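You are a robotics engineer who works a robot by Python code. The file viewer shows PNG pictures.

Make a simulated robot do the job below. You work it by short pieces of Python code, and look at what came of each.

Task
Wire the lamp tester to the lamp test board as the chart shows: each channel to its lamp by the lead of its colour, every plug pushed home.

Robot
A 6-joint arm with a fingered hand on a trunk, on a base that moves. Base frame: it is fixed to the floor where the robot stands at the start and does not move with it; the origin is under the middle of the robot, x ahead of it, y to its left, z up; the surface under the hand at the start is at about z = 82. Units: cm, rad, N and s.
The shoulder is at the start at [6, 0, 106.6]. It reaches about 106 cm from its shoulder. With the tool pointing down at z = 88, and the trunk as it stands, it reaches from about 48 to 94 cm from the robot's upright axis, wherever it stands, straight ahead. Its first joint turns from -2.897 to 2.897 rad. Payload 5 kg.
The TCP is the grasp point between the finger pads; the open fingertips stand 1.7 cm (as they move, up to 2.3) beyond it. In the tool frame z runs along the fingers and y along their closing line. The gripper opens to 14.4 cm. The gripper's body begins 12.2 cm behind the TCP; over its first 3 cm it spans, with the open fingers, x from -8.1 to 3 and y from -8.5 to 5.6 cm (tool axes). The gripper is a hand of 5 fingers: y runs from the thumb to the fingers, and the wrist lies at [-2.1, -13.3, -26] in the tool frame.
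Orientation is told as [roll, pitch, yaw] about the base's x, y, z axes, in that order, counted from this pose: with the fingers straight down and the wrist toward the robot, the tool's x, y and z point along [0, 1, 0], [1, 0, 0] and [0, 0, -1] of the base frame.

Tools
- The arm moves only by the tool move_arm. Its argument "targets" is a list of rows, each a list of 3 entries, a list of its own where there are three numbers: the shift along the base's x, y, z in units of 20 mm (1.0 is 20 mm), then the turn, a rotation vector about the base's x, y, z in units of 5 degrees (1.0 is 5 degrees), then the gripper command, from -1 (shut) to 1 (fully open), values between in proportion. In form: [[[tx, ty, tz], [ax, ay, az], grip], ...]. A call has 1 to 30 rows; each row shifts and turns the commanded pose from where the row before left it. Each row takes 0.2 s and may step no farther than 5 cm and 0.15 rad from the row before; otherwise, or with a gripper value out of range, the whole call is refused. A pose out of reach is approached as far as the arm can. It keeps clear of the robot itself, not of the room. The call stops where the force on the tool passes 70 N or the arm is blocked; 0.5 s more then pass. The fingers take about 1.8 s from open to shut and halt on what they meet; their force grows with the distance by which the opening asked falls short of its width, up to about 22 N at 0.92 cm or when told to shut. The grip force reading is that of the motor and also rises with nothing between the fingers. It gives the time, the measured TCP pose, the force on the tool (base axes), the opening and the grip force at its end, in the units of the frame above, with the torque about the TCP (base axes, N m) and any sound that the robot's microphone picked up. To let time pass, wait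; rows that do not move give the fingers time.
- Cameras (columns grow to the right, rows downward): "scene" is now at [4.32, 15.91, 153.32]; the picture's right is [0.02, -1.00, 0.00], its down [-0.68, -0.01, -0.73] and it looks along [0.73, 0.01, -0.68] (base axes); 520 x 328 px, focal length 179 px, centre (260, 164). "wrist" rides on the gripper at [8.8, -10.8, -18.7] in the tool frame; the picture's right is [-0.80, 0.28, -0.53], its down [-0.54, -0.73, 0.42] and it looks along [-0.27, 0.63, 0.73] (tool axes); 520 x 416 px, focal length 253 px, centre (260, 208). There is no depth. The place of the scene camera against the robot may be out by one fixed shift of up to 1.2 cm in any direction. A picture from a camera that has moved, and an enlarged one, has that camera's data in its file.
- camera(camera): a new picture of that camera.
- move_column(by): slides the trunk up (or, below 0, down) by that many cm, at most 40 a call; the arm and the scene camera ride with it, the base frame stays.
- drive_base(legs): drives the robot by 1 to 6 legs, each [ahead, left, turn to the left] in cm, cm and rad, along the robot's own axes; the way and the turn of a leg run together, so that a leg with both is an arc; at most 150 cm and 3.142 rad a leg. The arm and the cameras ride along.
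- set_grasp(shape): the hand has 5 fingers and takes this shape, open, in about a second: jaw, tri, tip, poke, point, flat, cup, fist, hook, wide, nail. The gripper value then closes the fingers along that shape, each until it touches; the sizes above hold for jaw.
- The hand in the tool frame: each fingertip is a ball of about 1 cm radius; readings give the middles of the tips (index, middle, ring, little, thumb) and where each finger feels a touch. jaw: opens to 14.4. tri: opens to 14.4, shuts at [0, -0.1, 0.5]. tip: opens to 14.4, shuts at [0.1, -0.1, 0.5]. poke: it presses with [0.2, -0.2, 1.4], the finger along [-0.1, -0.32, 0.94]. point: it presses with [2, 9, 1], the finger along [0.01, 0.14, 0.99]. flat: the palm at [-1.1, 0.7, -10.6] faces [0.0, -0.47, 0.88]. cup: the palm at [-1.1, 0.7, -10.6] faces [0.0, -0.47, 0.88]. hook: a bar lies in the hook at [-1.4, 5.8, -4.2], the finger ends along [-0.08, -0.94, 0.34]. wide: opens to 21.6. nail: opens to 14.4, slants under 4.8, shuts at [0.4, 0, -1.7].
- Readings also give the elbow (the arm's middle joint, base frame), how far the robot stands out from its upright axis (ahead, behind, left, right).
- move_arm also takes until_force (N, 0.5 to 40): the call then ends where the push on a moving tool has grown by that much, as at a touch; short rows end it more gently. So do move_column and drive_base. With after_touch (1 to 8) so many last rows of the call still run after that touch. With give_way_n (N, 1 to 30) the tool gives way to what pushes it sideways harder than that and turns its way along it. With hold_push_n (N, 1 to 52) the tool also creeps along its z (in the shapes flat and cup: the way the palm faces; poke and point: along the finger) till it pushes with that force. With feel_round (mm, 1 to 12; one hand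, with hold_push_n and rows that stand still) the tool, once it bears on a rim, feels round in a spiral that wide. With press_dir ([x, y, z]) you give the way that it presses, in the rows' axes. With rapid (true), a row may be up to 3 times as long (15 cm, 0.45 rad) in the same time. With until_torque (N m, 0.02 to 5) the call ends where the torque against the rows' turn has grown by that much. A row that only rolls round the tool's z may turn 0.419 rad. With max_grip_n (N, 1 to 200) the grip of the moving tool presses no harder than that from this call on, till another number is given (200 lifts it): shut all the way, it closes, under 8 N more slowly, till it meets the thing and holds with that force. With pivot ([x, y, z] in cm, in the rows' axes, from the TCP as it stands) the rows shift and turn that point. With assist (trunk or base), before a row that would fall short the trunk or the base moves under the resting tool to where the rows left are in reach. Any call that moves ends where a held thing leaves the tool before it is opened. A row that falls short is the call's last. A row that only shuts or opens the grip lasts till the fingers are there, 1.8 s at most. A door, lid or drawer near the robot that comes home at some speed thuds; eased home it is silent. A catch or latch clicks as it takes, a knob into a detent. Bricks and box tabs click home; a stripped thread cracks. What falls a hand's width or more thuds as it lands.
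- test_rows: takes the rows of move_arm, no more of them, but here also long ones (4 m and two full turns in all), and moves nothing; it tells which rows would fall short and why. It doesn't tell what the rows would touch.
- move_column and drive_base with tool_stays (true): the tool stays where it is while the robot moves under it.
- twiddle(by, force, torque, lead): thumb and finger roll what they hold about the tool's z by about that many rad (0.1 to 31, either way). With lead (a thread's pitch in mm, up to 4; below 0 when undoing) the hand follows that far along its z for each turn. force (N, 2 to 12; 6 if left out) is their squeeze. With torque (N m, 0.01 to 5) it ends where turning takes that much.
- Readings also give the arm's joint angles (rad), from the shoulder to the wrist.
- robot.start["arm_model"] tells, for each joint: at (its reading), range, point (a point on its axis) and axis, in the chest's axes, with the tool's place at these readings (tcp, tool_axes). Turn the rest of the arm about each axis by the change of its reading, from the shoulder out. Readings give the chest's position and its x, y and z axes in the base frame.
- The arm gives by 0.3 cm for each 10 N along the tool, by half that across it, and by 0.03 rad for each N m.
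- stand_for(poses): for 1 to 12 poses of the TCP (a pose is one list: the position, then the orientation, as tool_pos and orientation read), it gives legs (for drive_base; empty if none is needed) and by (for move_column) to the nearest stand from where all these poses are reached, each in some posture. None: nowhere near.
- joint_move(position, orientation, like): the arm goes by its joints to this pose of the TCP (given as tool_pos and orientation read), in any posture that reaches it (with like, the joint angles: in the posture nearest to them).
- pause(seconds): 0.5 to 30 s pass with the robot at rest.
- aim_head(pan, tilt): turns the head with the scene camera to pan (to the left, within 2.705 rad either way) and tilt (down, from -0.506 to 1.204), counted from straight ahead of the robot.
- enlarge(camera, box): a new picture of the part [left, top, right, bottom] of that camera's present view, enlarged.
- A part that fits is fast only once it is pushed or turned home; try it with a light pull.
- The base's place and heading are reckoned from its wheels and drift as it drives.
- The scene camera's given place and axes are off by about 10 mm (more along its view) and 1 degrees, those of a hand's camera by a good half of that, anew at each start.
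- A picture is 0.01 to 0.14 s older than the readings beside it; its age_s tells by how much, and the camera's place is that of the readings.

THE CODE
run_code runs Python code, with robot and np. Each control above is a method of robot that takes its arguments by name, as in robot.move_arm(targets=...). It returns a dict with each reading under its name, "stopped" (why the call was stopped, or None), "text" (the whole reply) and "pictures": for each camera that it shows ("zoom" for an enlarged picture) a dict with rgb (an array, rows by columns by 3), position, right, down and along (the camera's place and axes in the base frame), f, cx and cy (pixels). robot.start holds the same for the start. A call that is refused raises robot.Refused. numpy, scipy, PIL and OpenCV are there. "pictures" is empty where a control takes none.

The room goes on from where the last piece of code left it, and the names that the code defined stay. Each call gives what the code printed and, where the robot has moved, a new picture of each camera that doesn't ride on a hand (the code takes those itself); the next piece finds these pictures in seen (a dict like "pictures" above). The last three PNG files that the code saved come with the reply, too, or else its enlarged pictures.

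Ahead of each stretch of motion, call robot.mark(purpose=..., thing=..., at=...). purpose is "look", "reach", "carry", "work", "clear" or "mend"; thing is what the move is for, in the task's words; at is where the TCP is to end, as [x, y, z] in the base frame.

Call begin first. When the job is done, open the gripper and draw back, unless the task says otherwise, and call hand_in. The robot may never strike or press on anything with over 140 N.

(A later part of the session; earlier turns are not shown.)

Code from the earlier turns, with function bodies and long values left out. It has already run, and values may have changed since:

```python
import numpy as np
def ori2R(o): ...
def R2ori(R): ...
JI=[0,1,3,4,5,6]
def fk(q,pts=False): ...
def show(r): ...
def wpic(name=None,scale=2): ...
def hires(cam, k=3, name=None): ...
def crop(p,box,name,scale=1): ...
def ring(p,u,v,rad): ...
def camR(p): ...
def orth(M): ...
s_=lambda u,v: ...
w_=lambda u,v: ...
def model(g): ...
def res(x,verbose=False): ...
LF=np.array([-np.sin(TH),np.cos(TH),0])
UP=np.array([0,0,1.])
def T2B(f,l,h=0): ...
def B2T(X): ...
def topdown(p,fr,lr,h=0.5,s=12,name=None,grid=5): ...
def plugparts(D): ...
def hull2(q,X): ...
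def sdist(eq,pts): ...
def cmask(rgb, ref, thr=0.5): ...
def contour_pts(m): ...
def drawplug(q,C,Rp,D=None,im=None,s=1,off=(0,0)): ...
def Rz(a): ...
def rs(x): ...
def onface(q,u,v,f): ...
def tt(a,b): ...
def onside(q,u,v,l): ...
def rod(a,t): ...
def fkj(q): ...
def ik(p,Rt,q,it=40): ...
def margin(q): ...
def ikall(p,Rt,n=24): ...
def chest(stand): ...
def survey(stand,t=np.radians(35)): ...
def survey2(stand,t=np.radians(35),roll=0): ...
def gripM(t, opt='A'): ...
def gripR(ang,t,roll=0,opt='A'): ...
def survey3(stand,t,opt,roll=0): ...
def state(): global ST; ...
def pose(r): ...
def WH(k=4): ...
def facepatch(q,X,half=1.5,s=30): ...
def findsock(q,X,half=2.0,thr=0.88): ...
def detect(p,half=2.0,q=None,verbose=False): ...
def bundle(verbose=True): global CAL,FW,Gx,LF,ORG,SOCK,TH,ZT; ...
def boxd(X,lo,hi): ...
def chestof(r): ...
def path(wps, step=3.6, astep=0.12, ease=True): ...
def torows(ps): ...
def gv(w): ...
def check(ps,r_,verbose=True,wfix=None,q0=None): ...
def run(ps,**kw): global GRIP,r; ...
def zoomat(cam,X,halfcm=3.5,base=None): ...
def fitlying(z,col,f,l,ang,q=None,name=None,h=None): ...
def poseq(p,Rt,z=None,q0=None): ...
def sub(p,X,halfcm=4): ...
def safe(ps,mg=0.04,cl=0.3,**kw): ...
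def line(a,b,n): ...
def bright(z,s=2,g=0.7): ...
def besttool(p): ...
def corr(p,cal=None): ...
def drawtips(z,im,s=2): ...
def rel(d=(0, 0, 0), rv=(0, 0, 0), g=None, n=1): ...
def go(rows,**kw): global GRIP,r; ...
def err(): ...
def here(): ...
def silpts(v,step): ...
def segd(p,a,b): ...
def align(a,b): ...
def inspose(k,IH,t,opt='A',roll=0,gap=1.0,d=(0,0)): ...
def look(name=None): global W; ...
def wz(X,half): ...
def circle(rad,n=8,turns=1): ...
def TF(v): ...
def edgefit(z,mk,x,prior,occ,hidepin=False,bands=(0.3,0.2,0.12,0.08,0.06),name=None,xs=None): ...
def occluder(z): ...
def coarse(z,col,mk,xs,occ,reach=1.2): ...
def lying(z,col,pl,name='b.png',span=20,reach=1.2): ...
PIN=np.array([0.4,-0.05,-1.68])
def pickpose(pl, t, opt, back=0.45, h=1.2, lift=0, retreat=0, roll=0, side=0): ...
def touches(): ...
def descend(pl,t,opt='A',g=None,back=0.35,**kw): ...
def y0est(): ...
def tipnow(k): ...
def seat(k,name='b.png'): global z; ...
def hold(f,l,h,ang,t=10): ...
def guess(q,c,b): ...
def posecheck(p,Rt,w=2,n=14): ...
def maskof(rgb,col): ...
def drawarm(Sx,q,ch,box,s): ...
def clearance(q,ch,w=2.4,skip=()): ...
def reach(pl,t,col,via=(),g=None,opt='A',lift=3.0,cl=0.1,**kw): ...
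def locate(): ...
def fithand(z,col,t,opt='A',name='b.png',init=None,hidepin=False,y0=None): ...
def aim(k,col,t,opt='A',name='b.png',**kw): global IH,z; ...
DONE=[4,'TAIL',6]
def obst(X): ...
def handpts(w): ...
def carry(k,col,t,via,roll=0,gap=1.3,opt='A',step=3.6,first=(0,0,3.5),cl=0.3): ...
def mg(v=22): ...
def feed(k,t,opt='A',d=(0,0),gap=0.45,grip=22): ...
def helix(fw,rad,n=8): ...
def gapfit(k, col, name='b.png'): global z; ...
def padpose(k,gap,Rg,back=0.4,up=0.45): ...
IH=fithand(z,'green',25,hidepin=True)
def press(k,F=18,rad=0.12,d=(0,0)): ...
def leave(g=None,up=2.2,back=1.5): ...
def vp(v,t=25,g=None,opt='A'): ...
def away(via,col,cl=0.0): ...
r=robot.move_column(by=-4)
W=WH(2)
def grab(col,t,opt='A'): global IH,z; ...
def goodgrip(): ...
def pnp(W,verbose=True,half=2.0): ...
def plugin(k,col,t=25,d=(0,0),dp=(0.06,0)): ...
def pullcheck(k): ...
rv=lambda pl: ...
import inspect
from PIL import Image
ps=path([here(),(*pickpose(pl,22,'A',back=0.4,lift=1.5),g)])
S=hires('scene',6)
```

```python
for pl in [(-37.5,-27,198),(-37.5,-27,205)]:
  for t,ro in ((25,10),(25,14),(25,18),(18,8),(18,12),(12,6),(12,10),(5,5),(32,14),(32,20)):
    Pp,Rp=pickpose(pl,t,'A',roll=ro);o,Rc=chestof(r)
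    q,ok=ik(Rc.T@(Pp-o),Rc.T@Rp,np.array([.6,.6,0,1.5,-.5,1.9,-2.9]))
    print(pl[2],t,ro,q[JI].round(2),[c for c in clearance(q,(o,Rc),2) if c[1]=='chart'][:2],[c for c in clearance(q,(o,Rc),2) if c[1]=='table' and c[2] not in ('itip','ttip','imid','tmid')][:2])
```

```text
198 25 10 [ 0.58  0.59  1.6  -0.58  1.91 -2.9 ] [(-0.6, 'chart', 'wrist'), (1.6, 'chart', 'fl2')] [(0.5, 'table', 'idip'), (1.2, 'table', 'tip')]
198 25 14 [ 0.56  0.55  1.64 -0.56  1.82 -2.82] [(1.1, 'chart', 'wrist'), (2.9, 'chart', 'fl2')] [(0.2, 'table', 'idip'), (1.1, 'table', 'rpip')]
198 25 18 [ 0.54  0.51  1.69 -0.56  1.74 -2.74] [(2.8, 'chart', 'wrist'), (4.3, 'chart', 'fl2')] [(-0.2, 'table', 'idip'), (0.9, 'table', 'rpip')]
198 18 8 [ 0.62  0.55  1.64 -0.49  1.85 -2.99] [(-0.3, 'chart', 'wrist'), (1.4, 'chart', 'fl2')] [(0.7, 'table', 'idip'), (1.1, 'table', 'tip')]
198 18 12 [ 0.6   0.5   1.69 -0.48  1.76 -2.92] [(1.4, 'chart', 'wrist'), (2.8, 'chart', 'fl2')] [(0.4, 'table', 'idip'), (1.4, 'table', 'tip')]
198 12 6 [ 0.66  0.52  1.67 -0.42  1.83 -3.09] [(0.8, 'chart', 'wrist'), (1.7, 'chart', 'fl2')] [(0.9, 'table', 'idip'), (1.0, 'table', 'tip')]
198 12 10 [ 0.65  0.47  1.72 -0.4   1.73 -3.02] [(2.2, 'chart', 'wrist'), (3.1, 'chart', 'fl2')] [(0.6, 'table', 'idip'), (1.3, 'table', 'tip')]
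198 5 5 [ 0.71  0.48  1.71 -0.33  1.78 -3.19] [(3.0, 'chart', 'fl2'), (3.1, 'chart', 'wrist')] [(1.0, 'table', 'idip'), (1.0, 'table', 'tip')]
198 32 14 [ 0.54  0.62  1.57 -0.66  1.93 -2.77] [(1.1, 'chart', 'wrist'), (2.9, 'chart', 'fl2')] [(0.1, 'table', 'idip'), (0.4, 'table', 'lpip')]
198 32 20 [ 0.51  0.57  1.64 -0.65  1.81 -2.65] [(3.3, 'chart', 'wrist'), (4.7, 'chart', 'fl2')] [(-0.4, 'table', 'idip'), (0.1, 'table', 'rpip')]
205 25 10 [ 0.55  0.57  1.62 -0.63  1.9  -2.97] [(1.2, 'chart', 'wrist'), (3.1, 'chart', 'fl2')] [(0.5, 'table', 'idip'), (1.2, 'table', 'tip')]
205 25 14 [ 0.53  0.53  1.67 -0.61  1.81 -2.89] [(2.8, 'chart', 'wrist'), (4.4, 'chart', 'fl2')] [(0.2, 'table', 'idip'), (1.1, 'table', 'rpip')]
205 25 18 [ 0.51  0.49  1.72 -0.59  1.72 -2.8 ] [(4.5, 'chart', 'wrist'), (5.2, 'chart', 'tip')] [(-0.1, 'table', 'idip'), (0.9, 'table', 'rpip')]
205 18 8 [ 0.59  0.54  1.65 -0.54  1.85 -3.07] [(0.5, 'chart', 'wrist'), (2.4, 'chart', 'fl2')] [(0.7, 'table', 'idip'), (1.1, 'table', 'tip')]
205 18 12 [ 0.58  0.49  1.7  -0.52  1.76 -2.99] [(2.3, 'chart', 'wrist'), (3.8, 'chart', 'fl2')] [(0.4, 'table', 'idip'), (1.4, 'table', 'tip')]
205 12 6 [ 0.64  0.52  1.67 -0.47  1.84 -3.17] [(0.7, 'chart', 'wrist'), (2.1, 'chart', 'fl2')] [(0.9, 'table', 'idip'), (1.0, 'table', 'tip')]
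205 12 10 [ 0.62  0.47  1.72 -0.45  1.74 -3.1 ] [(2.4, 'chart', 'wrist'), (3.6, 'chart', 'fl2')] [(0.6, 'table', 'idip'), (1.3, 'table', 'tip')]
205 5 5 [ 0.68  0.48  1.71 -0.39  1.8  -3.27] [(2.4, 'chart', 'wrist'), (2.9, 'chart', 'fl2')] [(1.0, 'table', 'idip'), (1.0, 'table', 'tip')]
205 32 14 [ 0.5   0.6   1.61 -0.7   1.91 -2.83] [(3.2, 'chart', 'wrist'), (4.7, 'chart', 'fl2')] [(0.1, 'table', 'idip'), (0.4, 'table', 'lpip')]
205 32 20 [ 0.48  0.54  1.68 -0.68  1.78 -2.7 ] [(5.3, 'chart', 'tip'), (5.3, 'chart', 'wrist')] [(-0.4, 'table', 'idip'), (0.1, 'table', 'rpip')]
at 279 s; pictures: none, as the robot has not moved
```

```python
b1=(-37.5,-27,198)
pre,wp=leave();g=gv(2.0)
H1=pickpose(rv(b1),10,'A',back=0,lift=3.5,roll=-5)
ps=pre+path(wp+[vp((-12,-17,10,-3,20,10)),vp((-28,-24,9,12,12,0)),(*H1,g)])[1:];safe(ps,cl=0.0,wfix=1.8)
robot.mark(purpose='reach',thing='plug of the blue lead, which lies too near the chart',at=pickpose(rv(b1),10,'A',back=0,roll=-5)[0].tolist())
run(ps);look('a.png');topdown(W,(-46,-14),(-40,-4),s=32,name='td.png')
```

```text
rows 15 ik True margin -0.03 maxdq 0.14 min|q6| 0.40 end [ 0.57 -0.26  2.59 -1.35  0.4   1.76] clear [(0.2, 'plug', 'itip'), (0.2, 'plug', 'tip'), (0.3, 'plug', 'ttip'), (0.6, 'plug', 'tmid')]
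Traceback (most recent call last):
  File "code110", line 4, in <module>
    ps=pre+path(wp+[vp((-12,-17,10,-3,20,10)),vp((-28,-24,9,12,12,0)),(*H1,g)])[1:];safe(ps,cl=0.0,wfix=1.8)
                                                                                    ~~~~^^^^^^^^^^^^^^^^^^^^
  File "code25", line 8, in safe
    c=check(ps,r,**kw);assert c['ok'] and c['margin']>mg and c['clear']>cl and c['dq']<0.8,'path not safe';return c
                              ^^^^^^^^^^^^^^^^^^^^^^^^^^^^^^^^^^^^^^^^^^^^^^^^^^^^^^^^^^^^
AssertionError: path not safe
at 279 s; pictures: none, as the robot has not moved
```

```python
for pl in [rv(b1),(-37.5,-27,10),rv((-36.3,-30.7,205))]:
  for t,ro in ((0,0),(0,-5),(-5,0),(5,0),(0,4),(-10,0)):
    for lift in (0,3.5):
        Pp,Rp=pickpose(pl,t,'A',roll=ro,back=0,lift=lift);o,Rc=chestof(r)
        q,ok=ik(Rc.T@(Pp-o),Rc.T@Rp,np.array([.57,-.2,0,2.5,-1.3,.4,1.7]))
        print(pl[2],t,ro,lift,q[JI].round(2),'%.2f'%margin(q),[c for c in clearance(q,(o,Rc),2) if c[1]=='chart'][:1])
```

```text
18 0 0 0 [ 0.51 -0.09  2.49 -1.23  0.57  1.53] 0.08 [(4.2, 'chart', 'ipip')]
18 0 0 3.5 [ 0.51 -0.17  2.46 -1.08  0.64  1.33] 0.11 [(5.5, 'chart', 'ipip')]
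18 0 -5 0 [ 0.46 -0.1   2.54 -1.47  0.61  1.78] 0.03 [(4.7, 'chart', 'ipip')]
18 0 -5 3.5 [ 0.46 -0.19  2.51 -1.3   0.65  1.56] 0.06 [(6.0, 'chart', 'ipip')]
18 -5 0 0 [ 0.46 -0.06  2.44 -1.23  0.68  1.46] 0.12 [(4.1, 'chart', 'ipip')]
18 -5 0 3.5 [ 0.46 -0.13  2.41 -1.12  0.75  1.29] 0.15 [(5.3, 'chart', 'ipip')]
18 5 0 0 [ 0.56 -0.12  2.53 -1.24  0.44  1.62] 0.04 [(4.3, 'chart', 'ipip')]
18 5 0 3.5 [ 0.56 -0.21  2.5  -1.04  0.52  1.36] 0.07 [(5.7, 'chart', 'ipip')]
18 0 4 0 [ 0.54 -0.08  2.45 -1.03  0.56  1.32] 0.12 [(3.8, 'chart', 'ipip')]
18 0 4 3.5 [ 0.54 -0.15  2.41 -0.92  0.65  1.14] 0.15 [(5.1, 'chart', 'ipip')]
18 -10 0 0 [ 0.42 -0.01  2.4  -1.24  0.8   1.39] 0.17 [(3.9, 'chart', 'ipip')]
18 -10 0 3.5 [ 0.42 -0.09  2.37 -1.16  0.86  1.24] 0.19 [(5.2, 'chart', 'ipip')]
10 0 0 0 [ 0.46 -0.06  2.46 -1.23  0.7   1.62] 0.11 [(4.6, 'chart', 'ipip')]
10 0 0 3.5 [ 0.46 -0.14  2.43 -1.12  0.77  1.44] 0.14 [(6.0, 'chart', 'ipip')]
10 0 -5 0 [ 0.41 -0.06  2.5  -1.41  0.75  1.81] 0.07 [(5.1, 'chart', 'ipip')]
10 0 -5 3.5 [ 0.41 -0.15  2.47 -1.3   0.8   1.63] 0.10 [(6.5, 'chart', 'ipip')]
10 -5 0 0 [ 0.42 -0.02  2.4  -1.22  0.81  1.52] 0.16 [(4.4, 'chart', 'ipip')]
10 -5 0 3.5 [ 0.42 -0.09  2.38 -1.14  0.88  1.38] 0.19 [(5.8, 'chart', 'ipip')]
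10 5 0 0 [ 0.5  -0.1   2.51 -1.25  0.58  1.72] 0.06 [(4.8, 'chart', 'ipip')]
10 5 0 3.5 [ 0.5  -0.18  2.48 -1.11  0.65  1.52] 0.09 [(6.2, 'chart', 'ipip')]
10 0 4 0 [ 0.5  -0.05  2.42 -1.07  0.68  1.45] 0.15 [(4.2, 'chart', 'ipip')]
10 0 4 3.5 [ 0.5  -0.13  2.39 -0.98  0.76  1.29] 0.18 [(5.7, 'chart', 'ipip')]
10 -10 0 0 [ 0.39  0.03  2.35 -1.22  0.91  1.44] 0.21 [(4.2, 'chart', 'ipip')]
10 -10 0 3.5 [ 0.39 -0.04  2.32 -1.16  0.98  1.31] 0.24 [(5.5, 'chart', 'ipip')]
25 0 0 0 [ 0.63 -0.03  2.42 -1.18  0.4   1.38] 0.14 [(0.9, 'chart', 'ipip')]
25 0 0 3.5 [ 0.63 -0.11  2.39 -0.97  0.47  1.12] 0.17 [(2.7, 'chart', 'ipip')]
25 0 -5 0 [ 0.6  -0.05  2.48 -1.54  0.42  1.75] 0.08 [(1.4, 'chart', 'ipip')]
25 0 -5 3.5 [ 0.6  -0.13  2.46 -1.28  0.45  1.45] 0.11 [(3.1, 'chart', 'ipip')]
25 -5 0 0 [ 0.58 -0.01  2.39 -1.22  0.52  1.34] 0.17 [(0.7, 'chart', 'ipip')]
25 -5 0 3.5 [ 0.58 -0.08  2.36 -1.06  0.58  1.13] 0.20 [(2.4, 'chart', 'ipip')]
25 5 0 0 [ 0.68 -0.05  2.45 -1.14  0.27  1.41] 0.11 [(1.2, 'chart', 'ipip')]
25 5 0 3.5 [ 0.69 -0.13  2.43 -0.85  0.35  1.07] 0.14 [(2.9, 'chart', 'ipip')]
25 0 4 0 [ 0.65 -0.01  2.37 -0.91  0.42  1.09] 0.19 [(0.6, 'chart', 'ipip')]
25 0 4 3.5 [ 0.65 -0.08  2.34 -0.78  0.51  0.89] 0.22 [(2.3, 'chart', 'ipip')]
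25 -10 0 0 [ 0.52  0.03  2.36 -1.25  0.64  1.3 ] 0.21 [(0.5, 'chart', 'ipip')]
25 -10 0 3.5 [ 0.53 -0.05  2.33 -1.14  0.7   1.12] 0.24 [(2.1, 'chart', 'ipip')]
at 279 s; pictures: none, as the robot has not moved
```

```python
H1=pickpose(rv(b1),-3,'A',back=0,lift=3.5,roll=-2)
ps=pre+path(wp+[vp((-12,-17,10,-3,16,10)),vp((-28,-24,9,10,3,2)),(*H1,g)])[1:];safe(ps,cl=0.0,wfix=1.8)
robot.mark(purpose='reach',thing='plug of the blue lead, which lies too near the chart',at=pickpose(rv(b1),-3,'A',back=0,roll=-2)[0].tolist())
run(ps);look('a.png');topdown(W,(-46,-14),(-40,-4),s=32,name='td.png')
```

```text
rows 15 ik True margin 0.11 maxdq 0.10 min|q6| 0.71 end [ 0.46 -0.16  2.45 -1.18  0.71  1.39] clear [(0.2, 'plug', 'itip'), (0.2, 'plug', 'tip'), (0.3, 'plug', 'ttip'), (0.6, 'plug', 'tmid')]
t 284.2 pos [58.66, -5.53, 85.05] ori [-0.049, -0.029, -1.116] F [-0.6, -1.9, -0.3] T [0.01, 0.01, 0.03] w 2.01 gf 0.0 stop None
  table frame [-38.19 -27.32   2.92] miss [-0.25 -0.1  -0.12] [ 7. -0. -7.] q [0.464, -0.155, 0.0, 2.452, -1.173, 0.712, 1.379]
pnp: no sockets
at 284 s; pictures: scene, a.png, td.png
```

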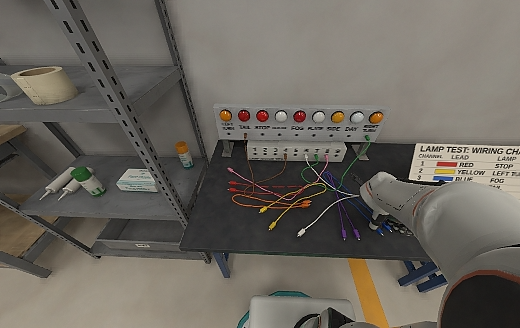

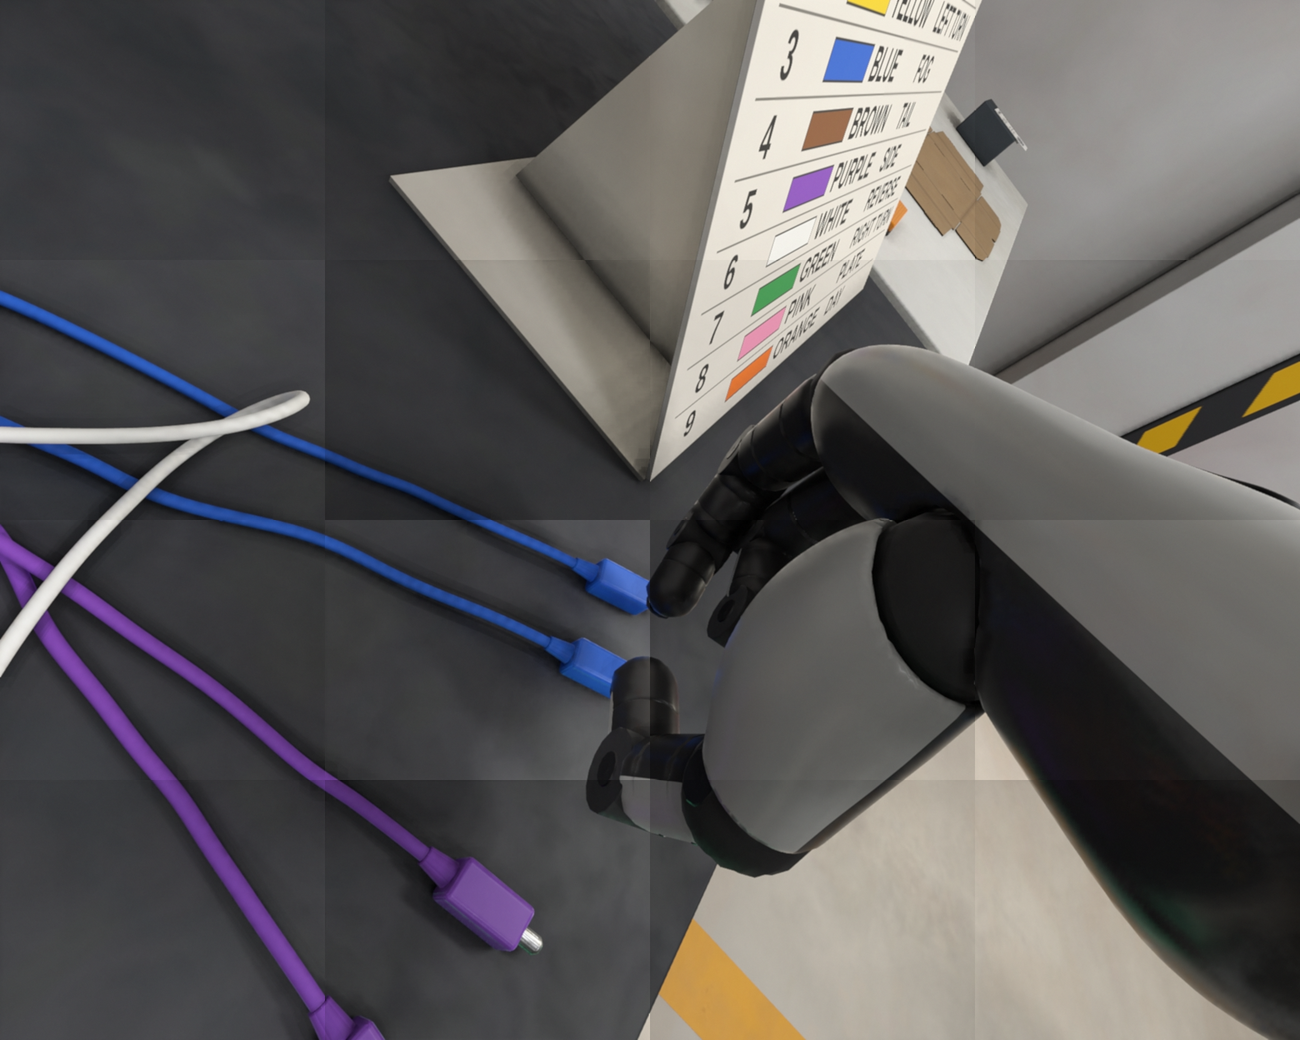

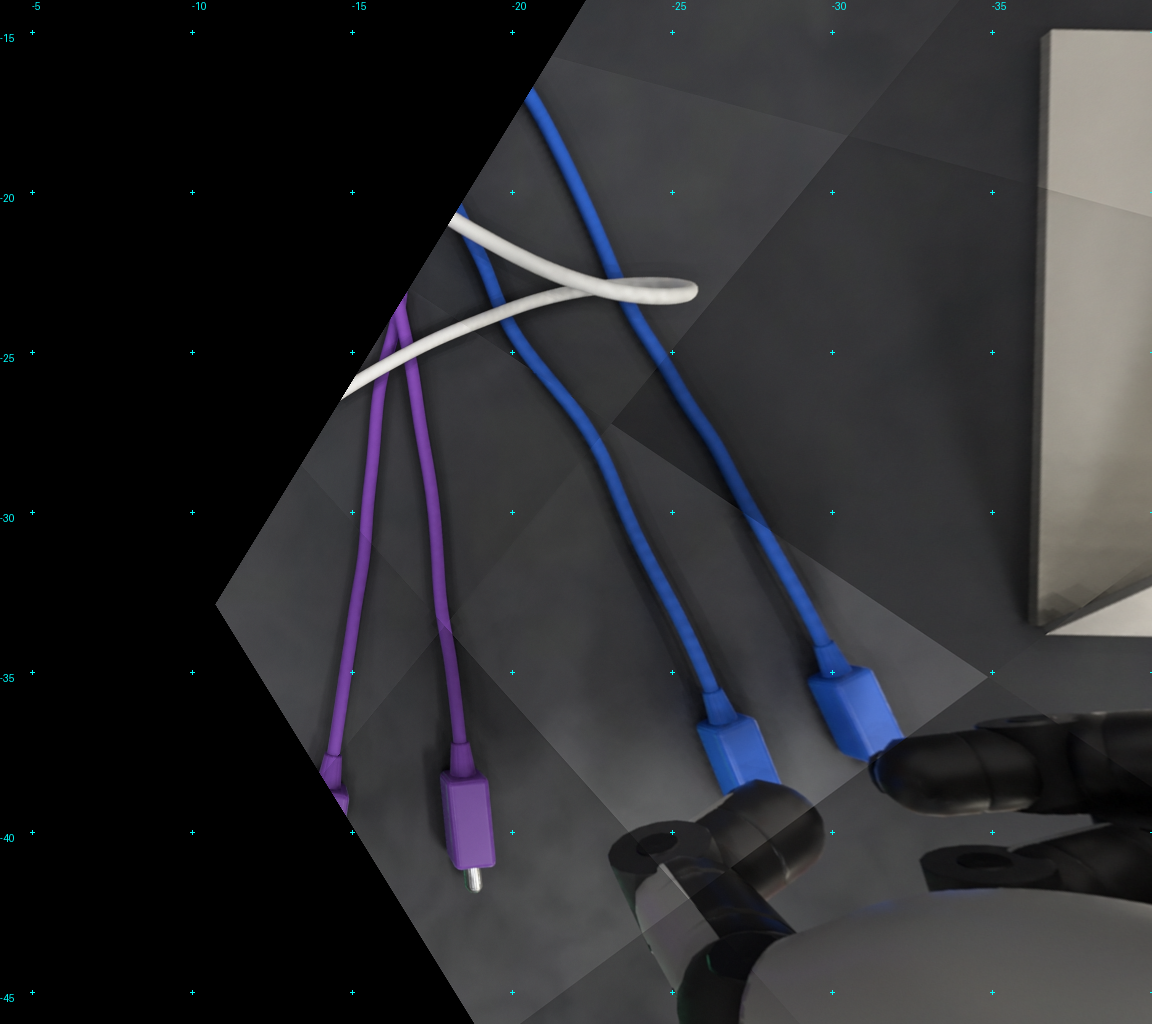

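```python
b1=lying(zoomat('wrist',T2B(b1[0],b1[1],0.6),4),'blue',b1)
S=hires('scene',6);topdown(S,(-50,8),(-45,45),s=14,name='s.png');topdown(S,(-32,-2),(-30,4),s=36,name='td.png')
```

```text
blue lies at [-37.72 -27.04] angle 201.9 [82, 25, 0] rms 0.008
at 284 s; pictures: b.png, s.png, td.png
```

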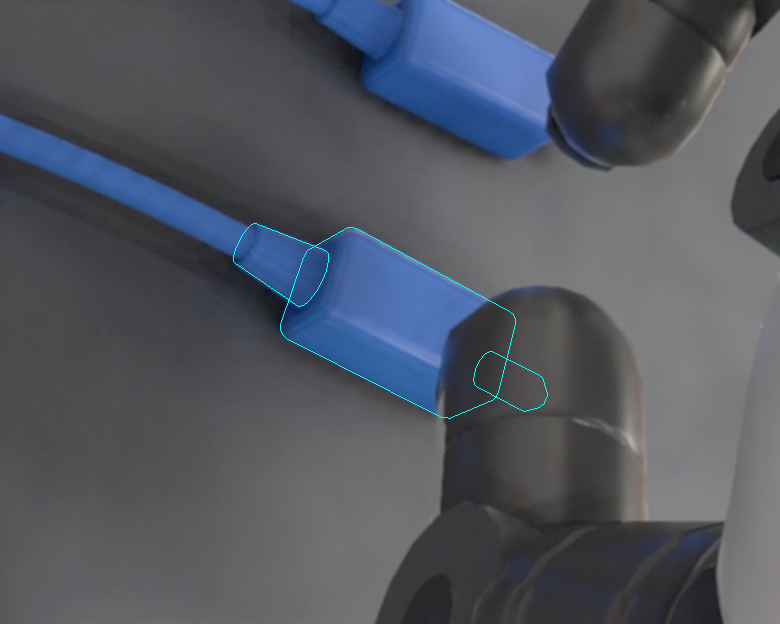

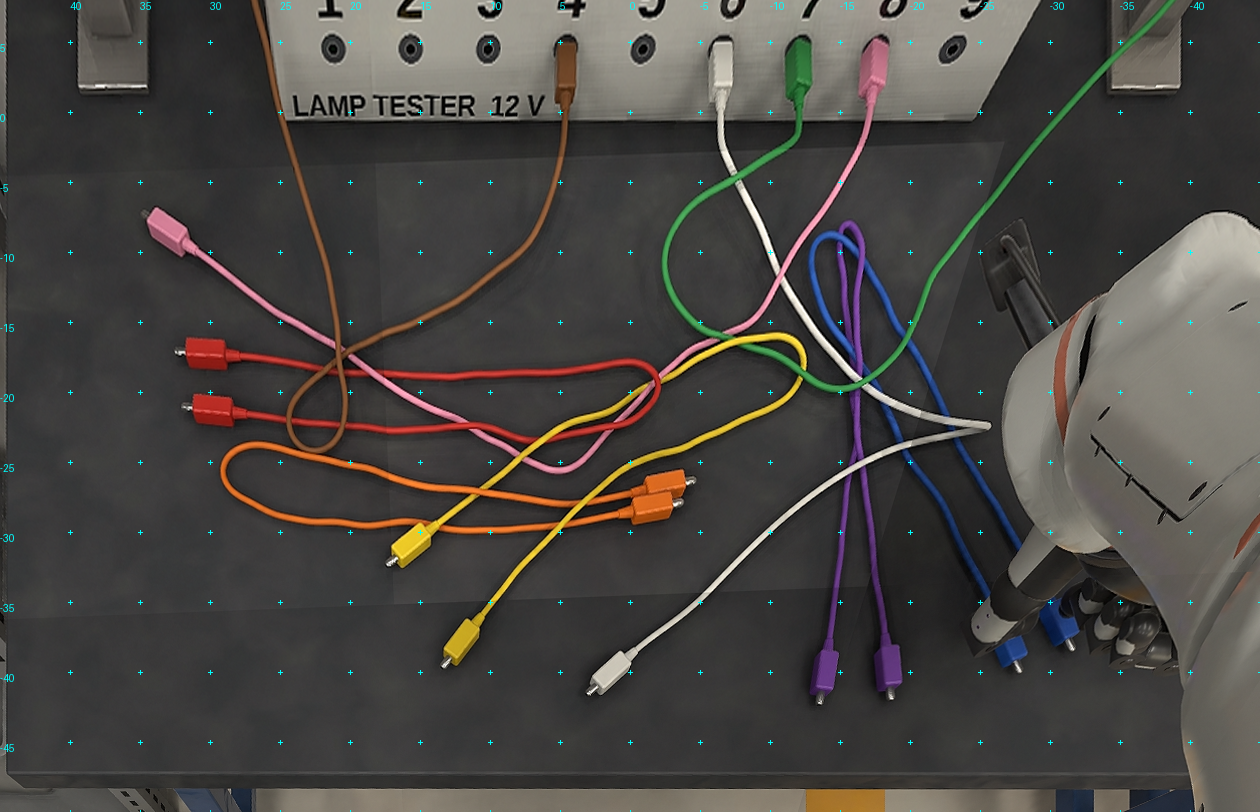

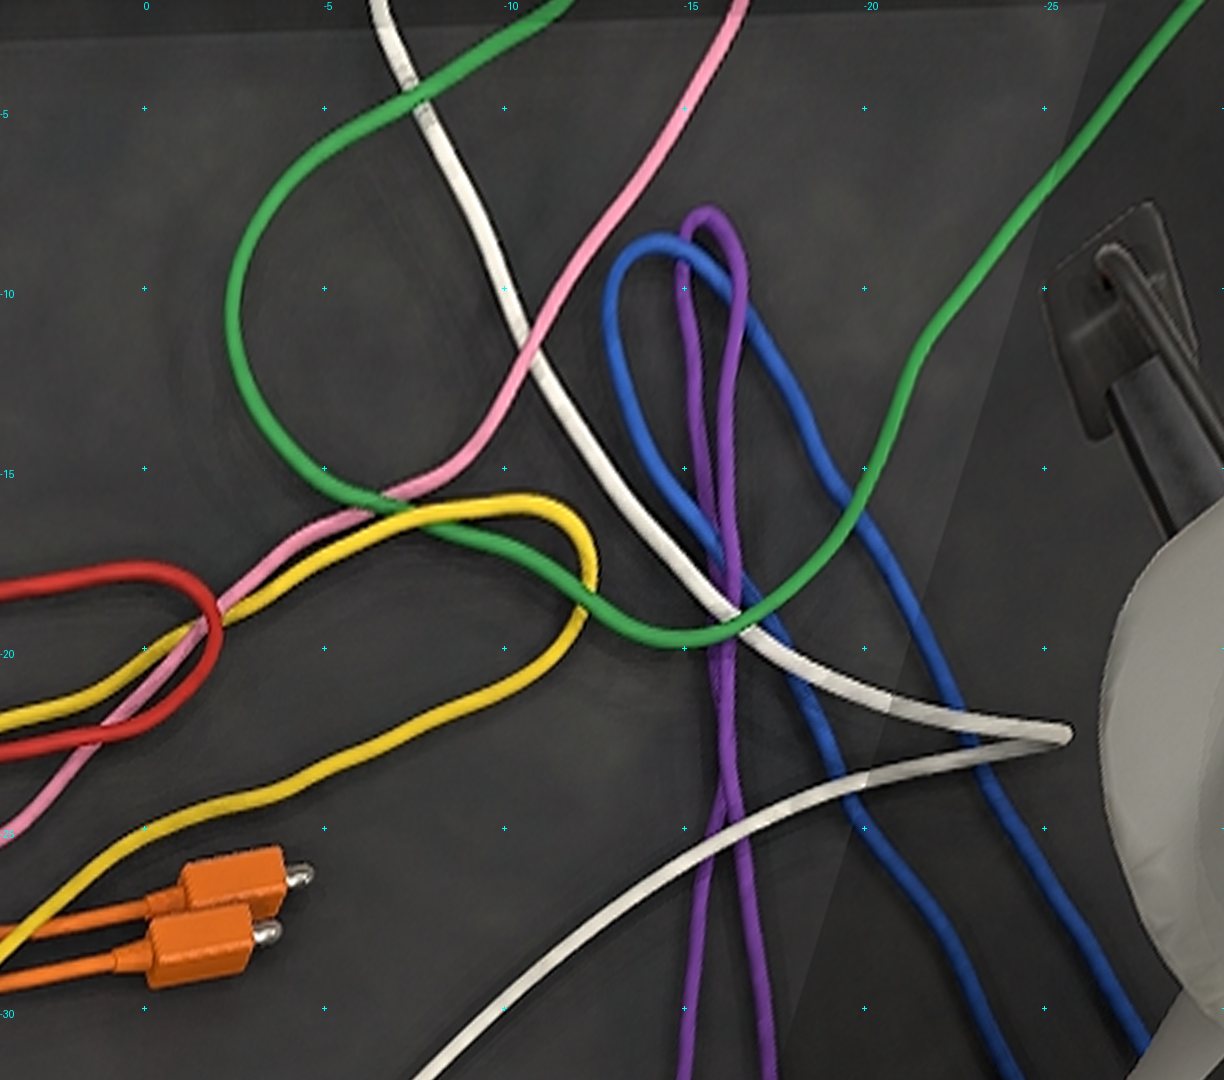

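```python
descend(rv(b1),-6,g=gv(1.75),back=0,roll=-5)
go(rel(g=-1,n=3),max_grip_n=mg(20));print(touches())
z=zoomat('wrist',pose(r)[0],4);bright(z,1.5).save('b.png')
```

```text
rows 10 ik True margin 0.05 maxdq 0.11 min|q6| 0.67 end [ 0.43 -0.06  2.51 -1.48  0.67  1.68] clear [(1.2, 'table', 'idip'), (2.6, 'table', 'mdip'), (3.3, 'table', 'mpip'), (3.5, 'table', 'tmcp')]
t 286.9 pos [58.63, -5.65, 82.08] ori [-0.112, -0.093, -1.038] F [1.3, 0.5, 1.2] T [-0.06, -0.02, 0.0] w 1.74 gf 0.1 stop stopped in row 9: the force on the tool changed by as much as was asked; the commanded pose now lies on the row's line, as far along as the tool got
  table frame [-38.24 -27.43  -0.05] miss [-0.06 -0.01  0.92] [-9.  3.  2.] q [0.424, -0.082, 0.0, 2.51, -1.447, 0.686, 1.623]
  pinch [-37.77 -27.03   1.57] touches [(0, array([-36.61, -30.16,   1.21]))] [0.39, 1.88, -1.6] [0.3, -2.05, -1.63]
t 289.1 pos [58.68, -5.64, 81.94] ori [-0.112, -0.091, -1.038] F [0.1, -0.9, -0.5] T [0.0, 0.01, 0.01] w 0.75 gf 19.8 stop None
  pinch [-37.72 -27.03   1.43] tips [0.46, 1.24, -1.63] [0.29, -1.55, -1.77] touch [[-0.03, 0.57, -1.08], None, None, None, [-0.07, -0.7, -1.03]] ['mean force: [0.05, -0.04, 0.38]']
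[(0, array([-37.93, -27.83,   0.94])), (4, array([-38.44, -26.68,   0.78]))]
at 289 s; pictures: scene, b.png
```

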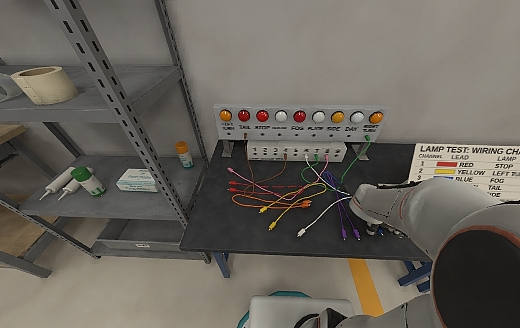

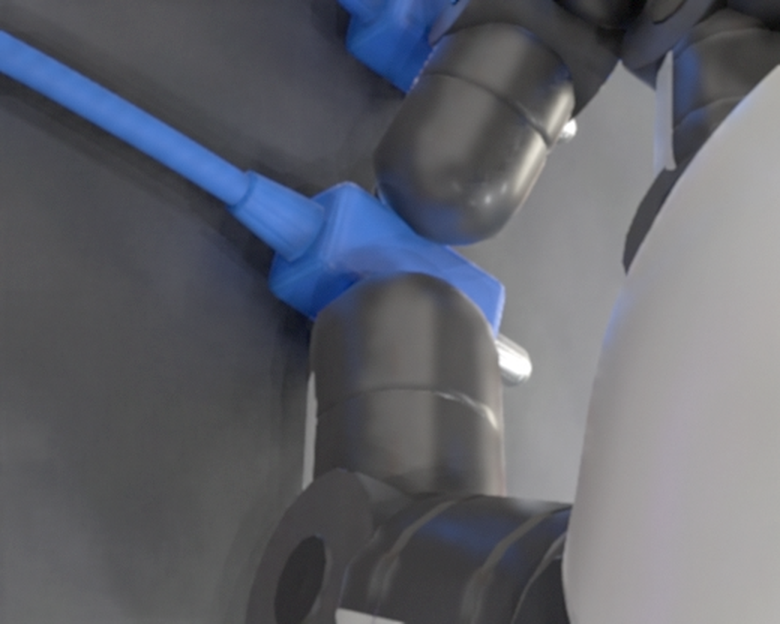

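```python
P,R=pose(r)
A=hold(-38.6,-6.3,2.3,-45,-6);B=hold(-38.6,-6.3,1.0,-45,-6)
A=(T2B(-38.6,-6.3,2.4)-gripR(np.radians(-45),np.radians(-6),np.radians(-5))@PIN,gripR(np.radians(-45),np.radians(-6),np.radians(-5)),-1);B=(A[0]-UP*1.4,A[1],-1)
ps=path([(P,R,-1),(P+UP*3+LF*1.0,R,-1),hold(-39,-16,5.5,-15,-6),A]);c=safe(ps,wfix=1,cl=0.2,mg=0.03)
robot.mark(purpose='carry',thing='plug of the blue lead, clear of the chart',at=B[0].tolist())
run(ps);run(line(A,B,5),until_force=2.5);print(touches())
look('a.png')
```

```text
rows 12 ik True margin 0.06 maxdq 0.14 min|q6| 0.69 end [-0.1   0.23  2.1  -0.92  1.78  2.04] clear [(1.9, 'table', 'idip'), (3.4, 'table', 'mdip'), (4.1, 'table', 'mpip'), (4.2, 'table', 'tmcp')]
t 292.0 pos [54.72, 15.35, 82.82] ori [-0.103, -0.092, -2.206] F [0.3, -0.8, 0.3] T [0.01, 0.0, 0.0] w 0.71 gf 20.3 stop None
  table frame [-39.02  -6.09   0.69] miss [ 0.13 -0.04 -0.09] [-5.  1.  3.] q [-0.099, 0.23, 0.0, 2.101, -0.923, 1.782, 2.04]
t 293.5 pos [54.65, 15.31, 82.05] ori [-0.103, -0.09, -2.202] F [0.2, 0.6, 0.0] T [0.01, 0.0, 0.01] w 0.7 gf 20.1 stop stopped in row 5: the force on the tool changed by as much as was asked; the commanded pose now lies on the row's line, as far along as the tool got
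  table frame [-39.09  -6.11  -0.08] miss [ 0.06 -0.08  0.54] [-3.  0.  7.] q [-0.099, 0.244, 0.0, 2.11, -0.908, 1.751, 2.063]
[(0, array([-39.37,  -6.48,   1.01])), (4, array([-38.51,  -5.66,   0.71]))]
pnp: no sockets
at 294 s; pictures: scene, a.png
```

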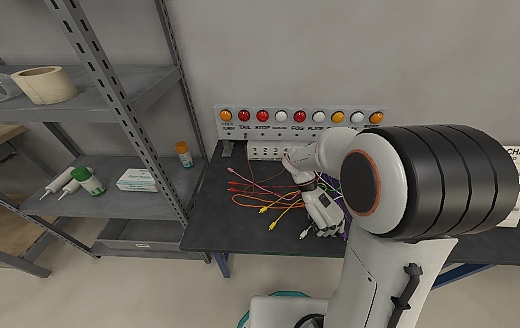

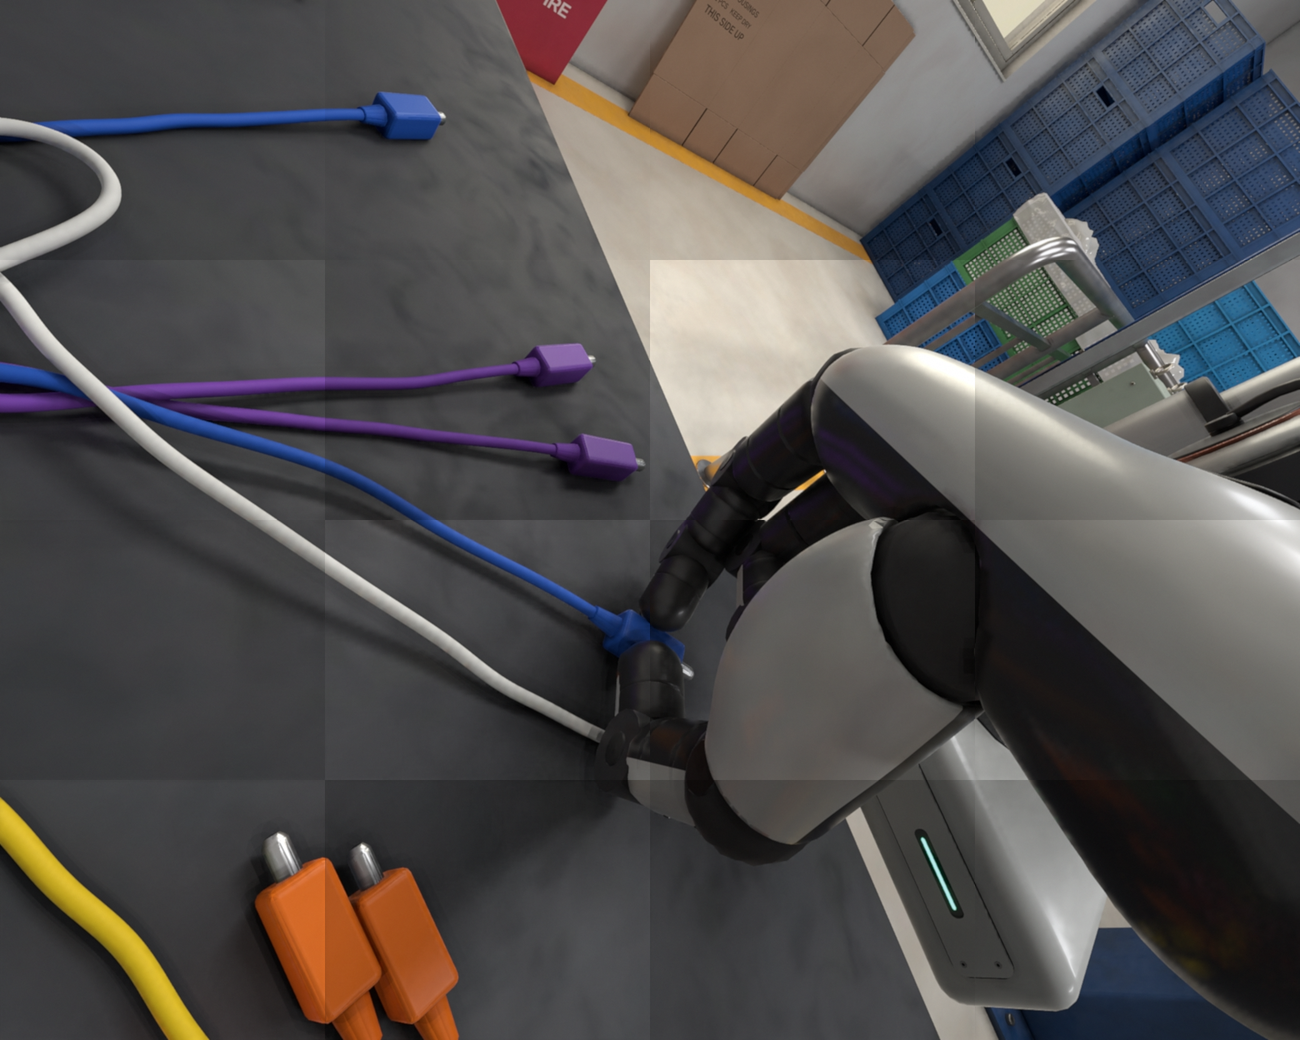

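```python
b1=(-38.7,-6.2,138)
P,R=pose(r);g=gv(1.9)
pre=[(P,R,-1),(P,R,g),(P,R,g)];wp=[(P,R,g),(P+UP*3,R,g)]
H1=pickpose(b1,25,'A',lift=3.0)
for via in [[(-30,-8,9,-5,-5),(-23,-9,11,45,-5),(-24,-9,11,90,0),(-33,-7,8,125,15)],
            [(-30,-8,9,-5,-10),(-24,-9,11,45,-15),(-25,-9,11,90,-10),(-33,-7,8,125,12)],
            [(-30,-8,9,-5,0,8),(-25,-9,11,45,0,15),(-26,-9,11,90,5,15),(-34,-7,8,125,18,6)],
            [(-32,-8,9,-5,-3,8),(-28,-9,11,45,-5,20),(-29,-9,11,90,5,20),(-35,-7,8,125,18,8)]]:
    ps=pre+path(wp+[vp(v) for v in via]+[(*H1,g)],astep=0.14)[1:];check(ps,r,wfix=2)
```

```text
rows 28 ik True margin 0.33 maxdq 0.43 min|q6| 0.51 end [ 0.64  0.18  2.18  0.31  1.47 -2.16] clear [(2.1, 'table', 'idip'), (3.5, 'table', 'mdip'), (4.2, 'table', 'mpip'), (4.4, 'table', 'tmcp')]
rows 29 ik True margin 0.28 maxdq 0.46 min|q6| 0.50 end [ 0.64  0.18  2.18  0.31  1.47 -2.16] clear [(2.1, 'table', 'idip'), (3.5, 'table', 'mdip'), (4.2, 'table', 'mpip'), (4.4, 'table', 'tmcp')]
rows 28 ik True margin 0.38 maxdq 0.26 min|q6| 0.89 end [ 0.64  0.18  2.18  0.31  1.47 -2.16] clear [(2.1, 'table', 'idip'), (3.5, 'table', 'mdip'), (4.2, 'table', 'mpip'), (4.4, 'table', 'tmcp')]
rows 28 ik True margin 0.38 maxdq 0.24 min|q6| 1.02 end [ 0.64  0.18  2.18  0.31  1.47 -2.16] clear [(2.1, 'table', 'idip'), (3.5, 'table', 'mdip'), (4.2, 'table', 'mpip'), (4.4, 'table', 'tmcp')]
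at 294 s; pictures: none, as the robot has not moved
```

```python
safe(ps,wfix=2)
robot.mark(purpose='reach',thing='plug of the blue lead',at=pickpose(b1,25,'A')[0].tolist())
run(ps);look('a.png');topdown(W,(-47,-22),(-20,12),s=36,name='td.png')
b1=lying(zoomat('wrist',T2B(b1[0],b1[1],0.6),4),'blue',b1,span=30,reach=2)
```

```text
rows 28 ik True margin 0.38 maxdq 0.24 min|q6| 1.02 end [ 0.64  0.18  2.18  0.31  1.47 -2.16] clear [(2.1, 'table', 'idip'), (3.5, 'table', 'mdip'), (4.2, 'table', 'mpip'), (4.4, 'table', 'tmcp')]
t 300.3 pos [55.31, 15.43, 84.22] ori [0.433, 0.002, 0.981] F [-0.2, 0.2, 0.5] T [0.07, 0.01, -0.02] w 2.07 gf 0.1 stop None
  table frame [-38.42  -6.09   2.09] miss [ 0.14  0.16 -0.42] [-4. -2. -4.] q [0.635, 0.18, 0.0, 2.189, 0.318, 1.457, -2.152]
pnp [1, 2, 3, 5, 'STOP', 'REVERSE'] shift [ 0.14 -0.09  0.07] rot [-1.9 -1.1 -0.3] rms 0.38
blue lies at [-38.65  -6.25] angle 138.2 [39, 13, 30] rms 0.018
at 300 s; pictures: scene, a.png, td.png, b.png
```

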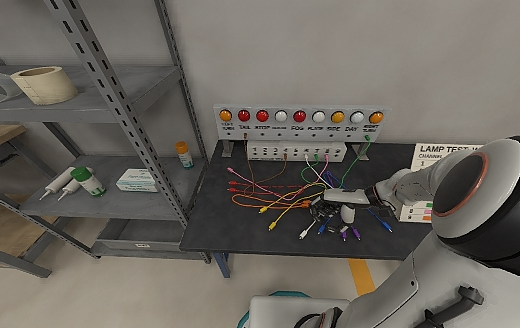

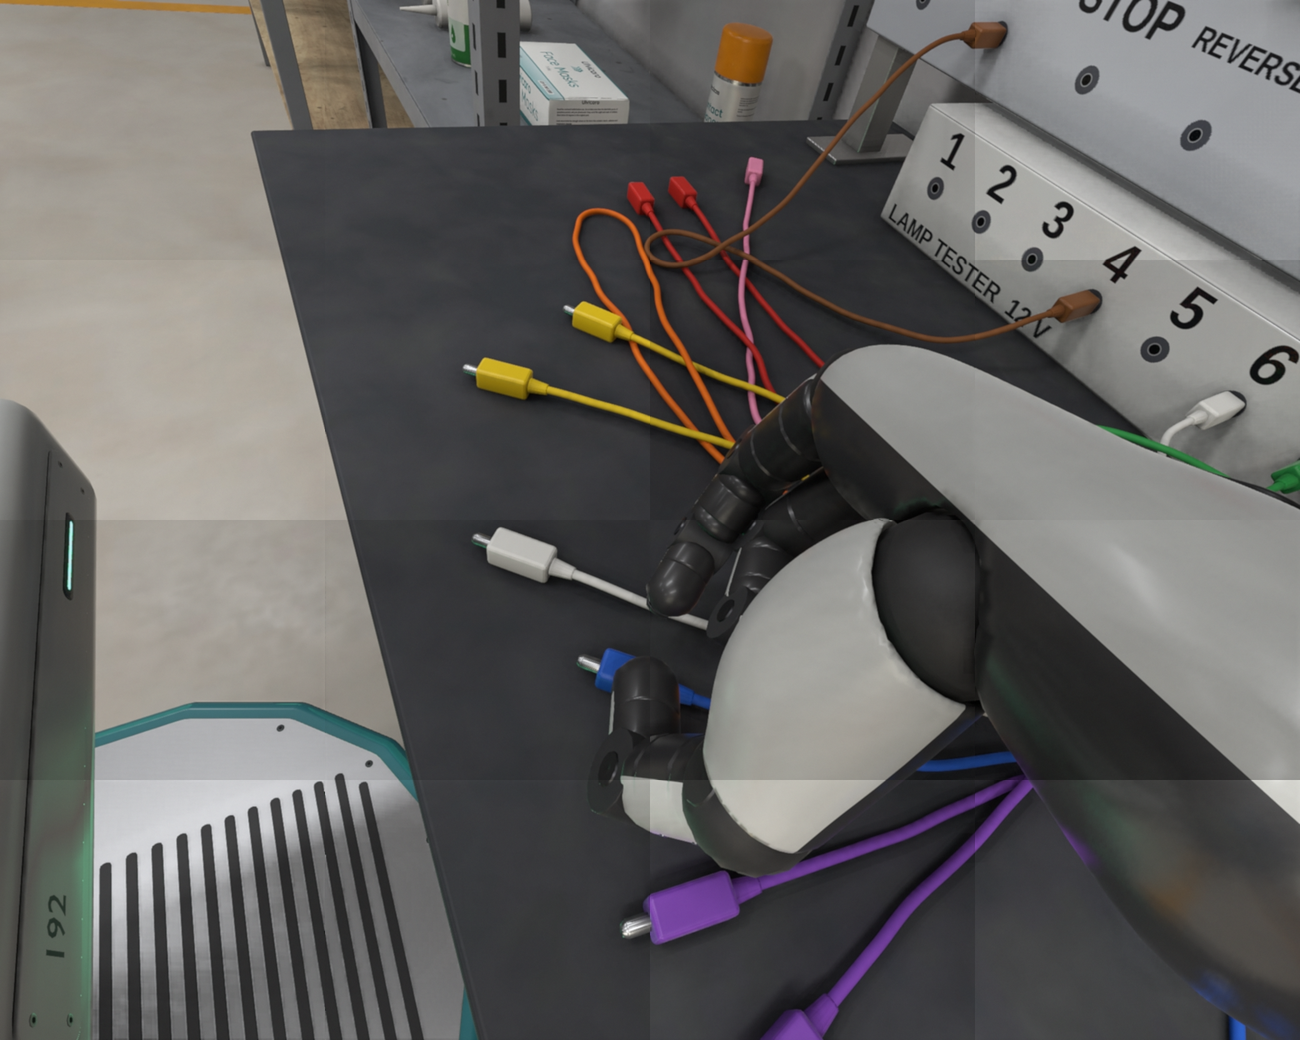

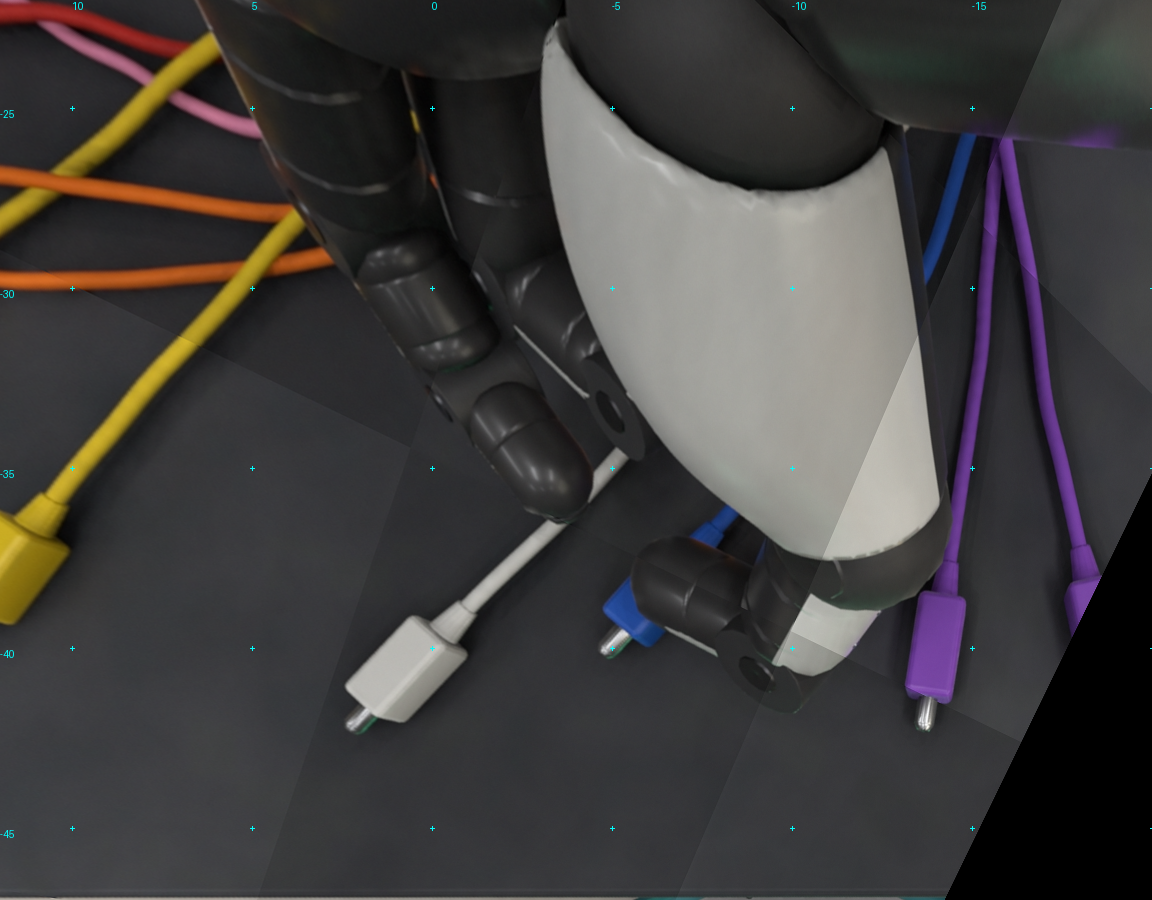

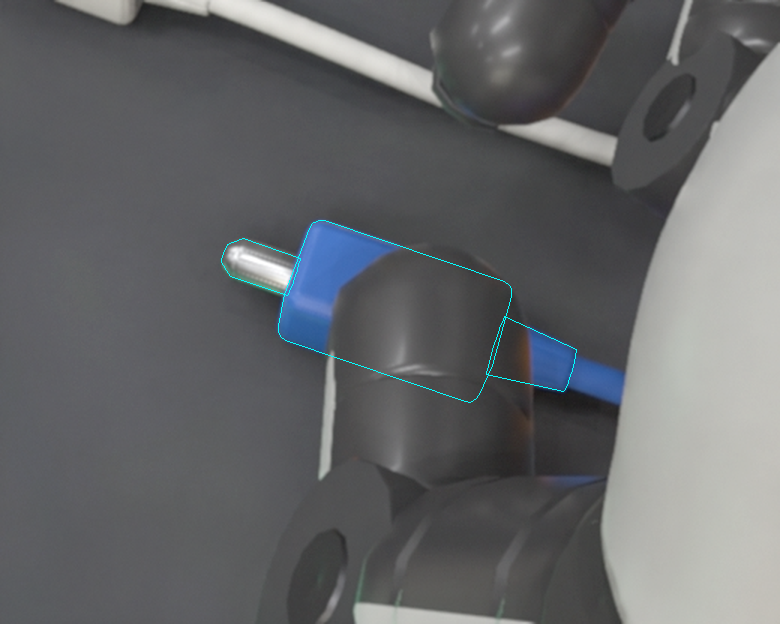

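```python
descend(b1,25,back=0.45)
if B2T(pose(r)[0]+pose(r)[1]@PIN)[2]<1.4:
    grab('blue',25);print(goodgrip(),r['gripper_width'],r['grasp_force'])
    for ro in (-10,-6,-2,3):
        A=inspose(3,IH,25,roll=ro,gap=-0.95);print(ro);posecheck(*A,w=1.6)
```

```text
rows 10 ik True margin 0.37 maxdq 0.02 min|q6| 1.39 end [ 0.64  0.25  2.2   0.36  1.39 -2.19] clear [(0.7, 'table', 'idip'), (1.2, 'table', 'rpip'), (1.3, 'table', 'rdip'), (1.4, 'table', 'lpip')]
t 303.2 pos [55.11, 15.27, 81.67] ori [0.443, 0.0, 0.988] F [-0.8, -0.3, 1.0] T [0.01, 0.02, 0.0] w 1.92 gf 0.0 stop stopped in row 10: the force on the tool changed by as much as was asked; the commanded pose now lies on the row's line, as far along as the tool got
  table frame [-38.65  -6.22  -0.46] miss [-0.11  0.04  0.58] [ 4.  6. -2.] q [0.641, 0.244, 0.0, 2.199, 0.347, 1.405, -2.19]
  pinch [-38.41  -6.5    1.23] touches [(0, array([-37.36,  -5.63,   0.04])), (4, array([-39.24,  -7.73,   0.13]))] [0.4, 1.98, -1.6] [0.29, -2.04, -1.76]
t 304.3 pos [55.12, 15.26, 81.65] ori [0.439, 0.003, 0.988] F [0.1, 0.3, 0.2] T [0.0, -0.01, 0.0] w 0.99 gf 9.7 stop None
  pinch [-38.4   -6.5    1.21] tips [0.49, 1.31, -1.73] [0.43, -1.57, -1.96] touch [[0.34, 0.64, -1.56], None, None, None, [0.24, -0.72, -1.7]] ['mean force: [0.26, -0.03, 0.6]']
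  touches [(0, array([-37.94,  -5.99,   1.08])), (4, array([-38.74,  -7.1 ,   1.17]))]
in hand: centre [ 0.45 -0.05 -1.17] tip [ 2.53 -0.11 -0.15] roll,pitch,yaw [0.3 1.1 1.5] [44, 30, 25] rms 0.018
True 0.99 9.7
-10
    [-0.44  0.74  1.38 -1.43  1.5   2.18] margin 0.82 [(0.7, 'plug', 'idip'), (0.7, 'tester', 'itip'), (0.8, 'tester', 'ttip')]
    [-0.44  0.74  1.38  2.58 -1.5  -0.09] margin 0.28 [(0.7, 'plug', 'idip'), (0.7, 'tester', 'itip'), (0.8, 'tester', 'ttip')]
-6
    [-0.42  0.71  1.4  -1.36  1.44  2.19] margin 0.81 [(0.4, 'plug', 'idip'), (0.7, 'tester', 'itip'), (0.8, 'tester', 'ttip')]
    [-0.42  0.71  1.4   2.6  -1.44 -0.12] margin 0.26 [(0.4, 'plug', 'idip'), (0.7, 'tester', 'itip'), (0.8, 'tester', 'ttip')]
-2
    [-0.4   0.68  1.42 -1.29  1.37  2.2 ] margin 0.80 [(0.1, 'plug', 'idip'), (0.7, 'plug', 'imid'), (0.7, 'tester', 'itip')]
    [-0.4   0.68  1.42  2.63 -1.37 -0.16] margin 0.23 [(0.1, 'plug', 'idip'), (0.7, 'plug', 'imid'), (0.7, 'tester', 'itip')]
3
    [-0.38  0.65  1.45 -1.19  1.29  2.21] margin 0.80 [(-0.3, 'plug', 'idip'), (0.6, 'plug', 'imid'), (0.7, 'tester', 'itip')]
    [-0.38  0.65  1.45  2.67 -1.29 -0.22] margin 0.19 [(-0.3, 'plug', 'idip'), (0.6, 'plug', 'imid'), (0.7, 'tester', 'itip')]
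at 304 s; pictures: scene, b.png
```

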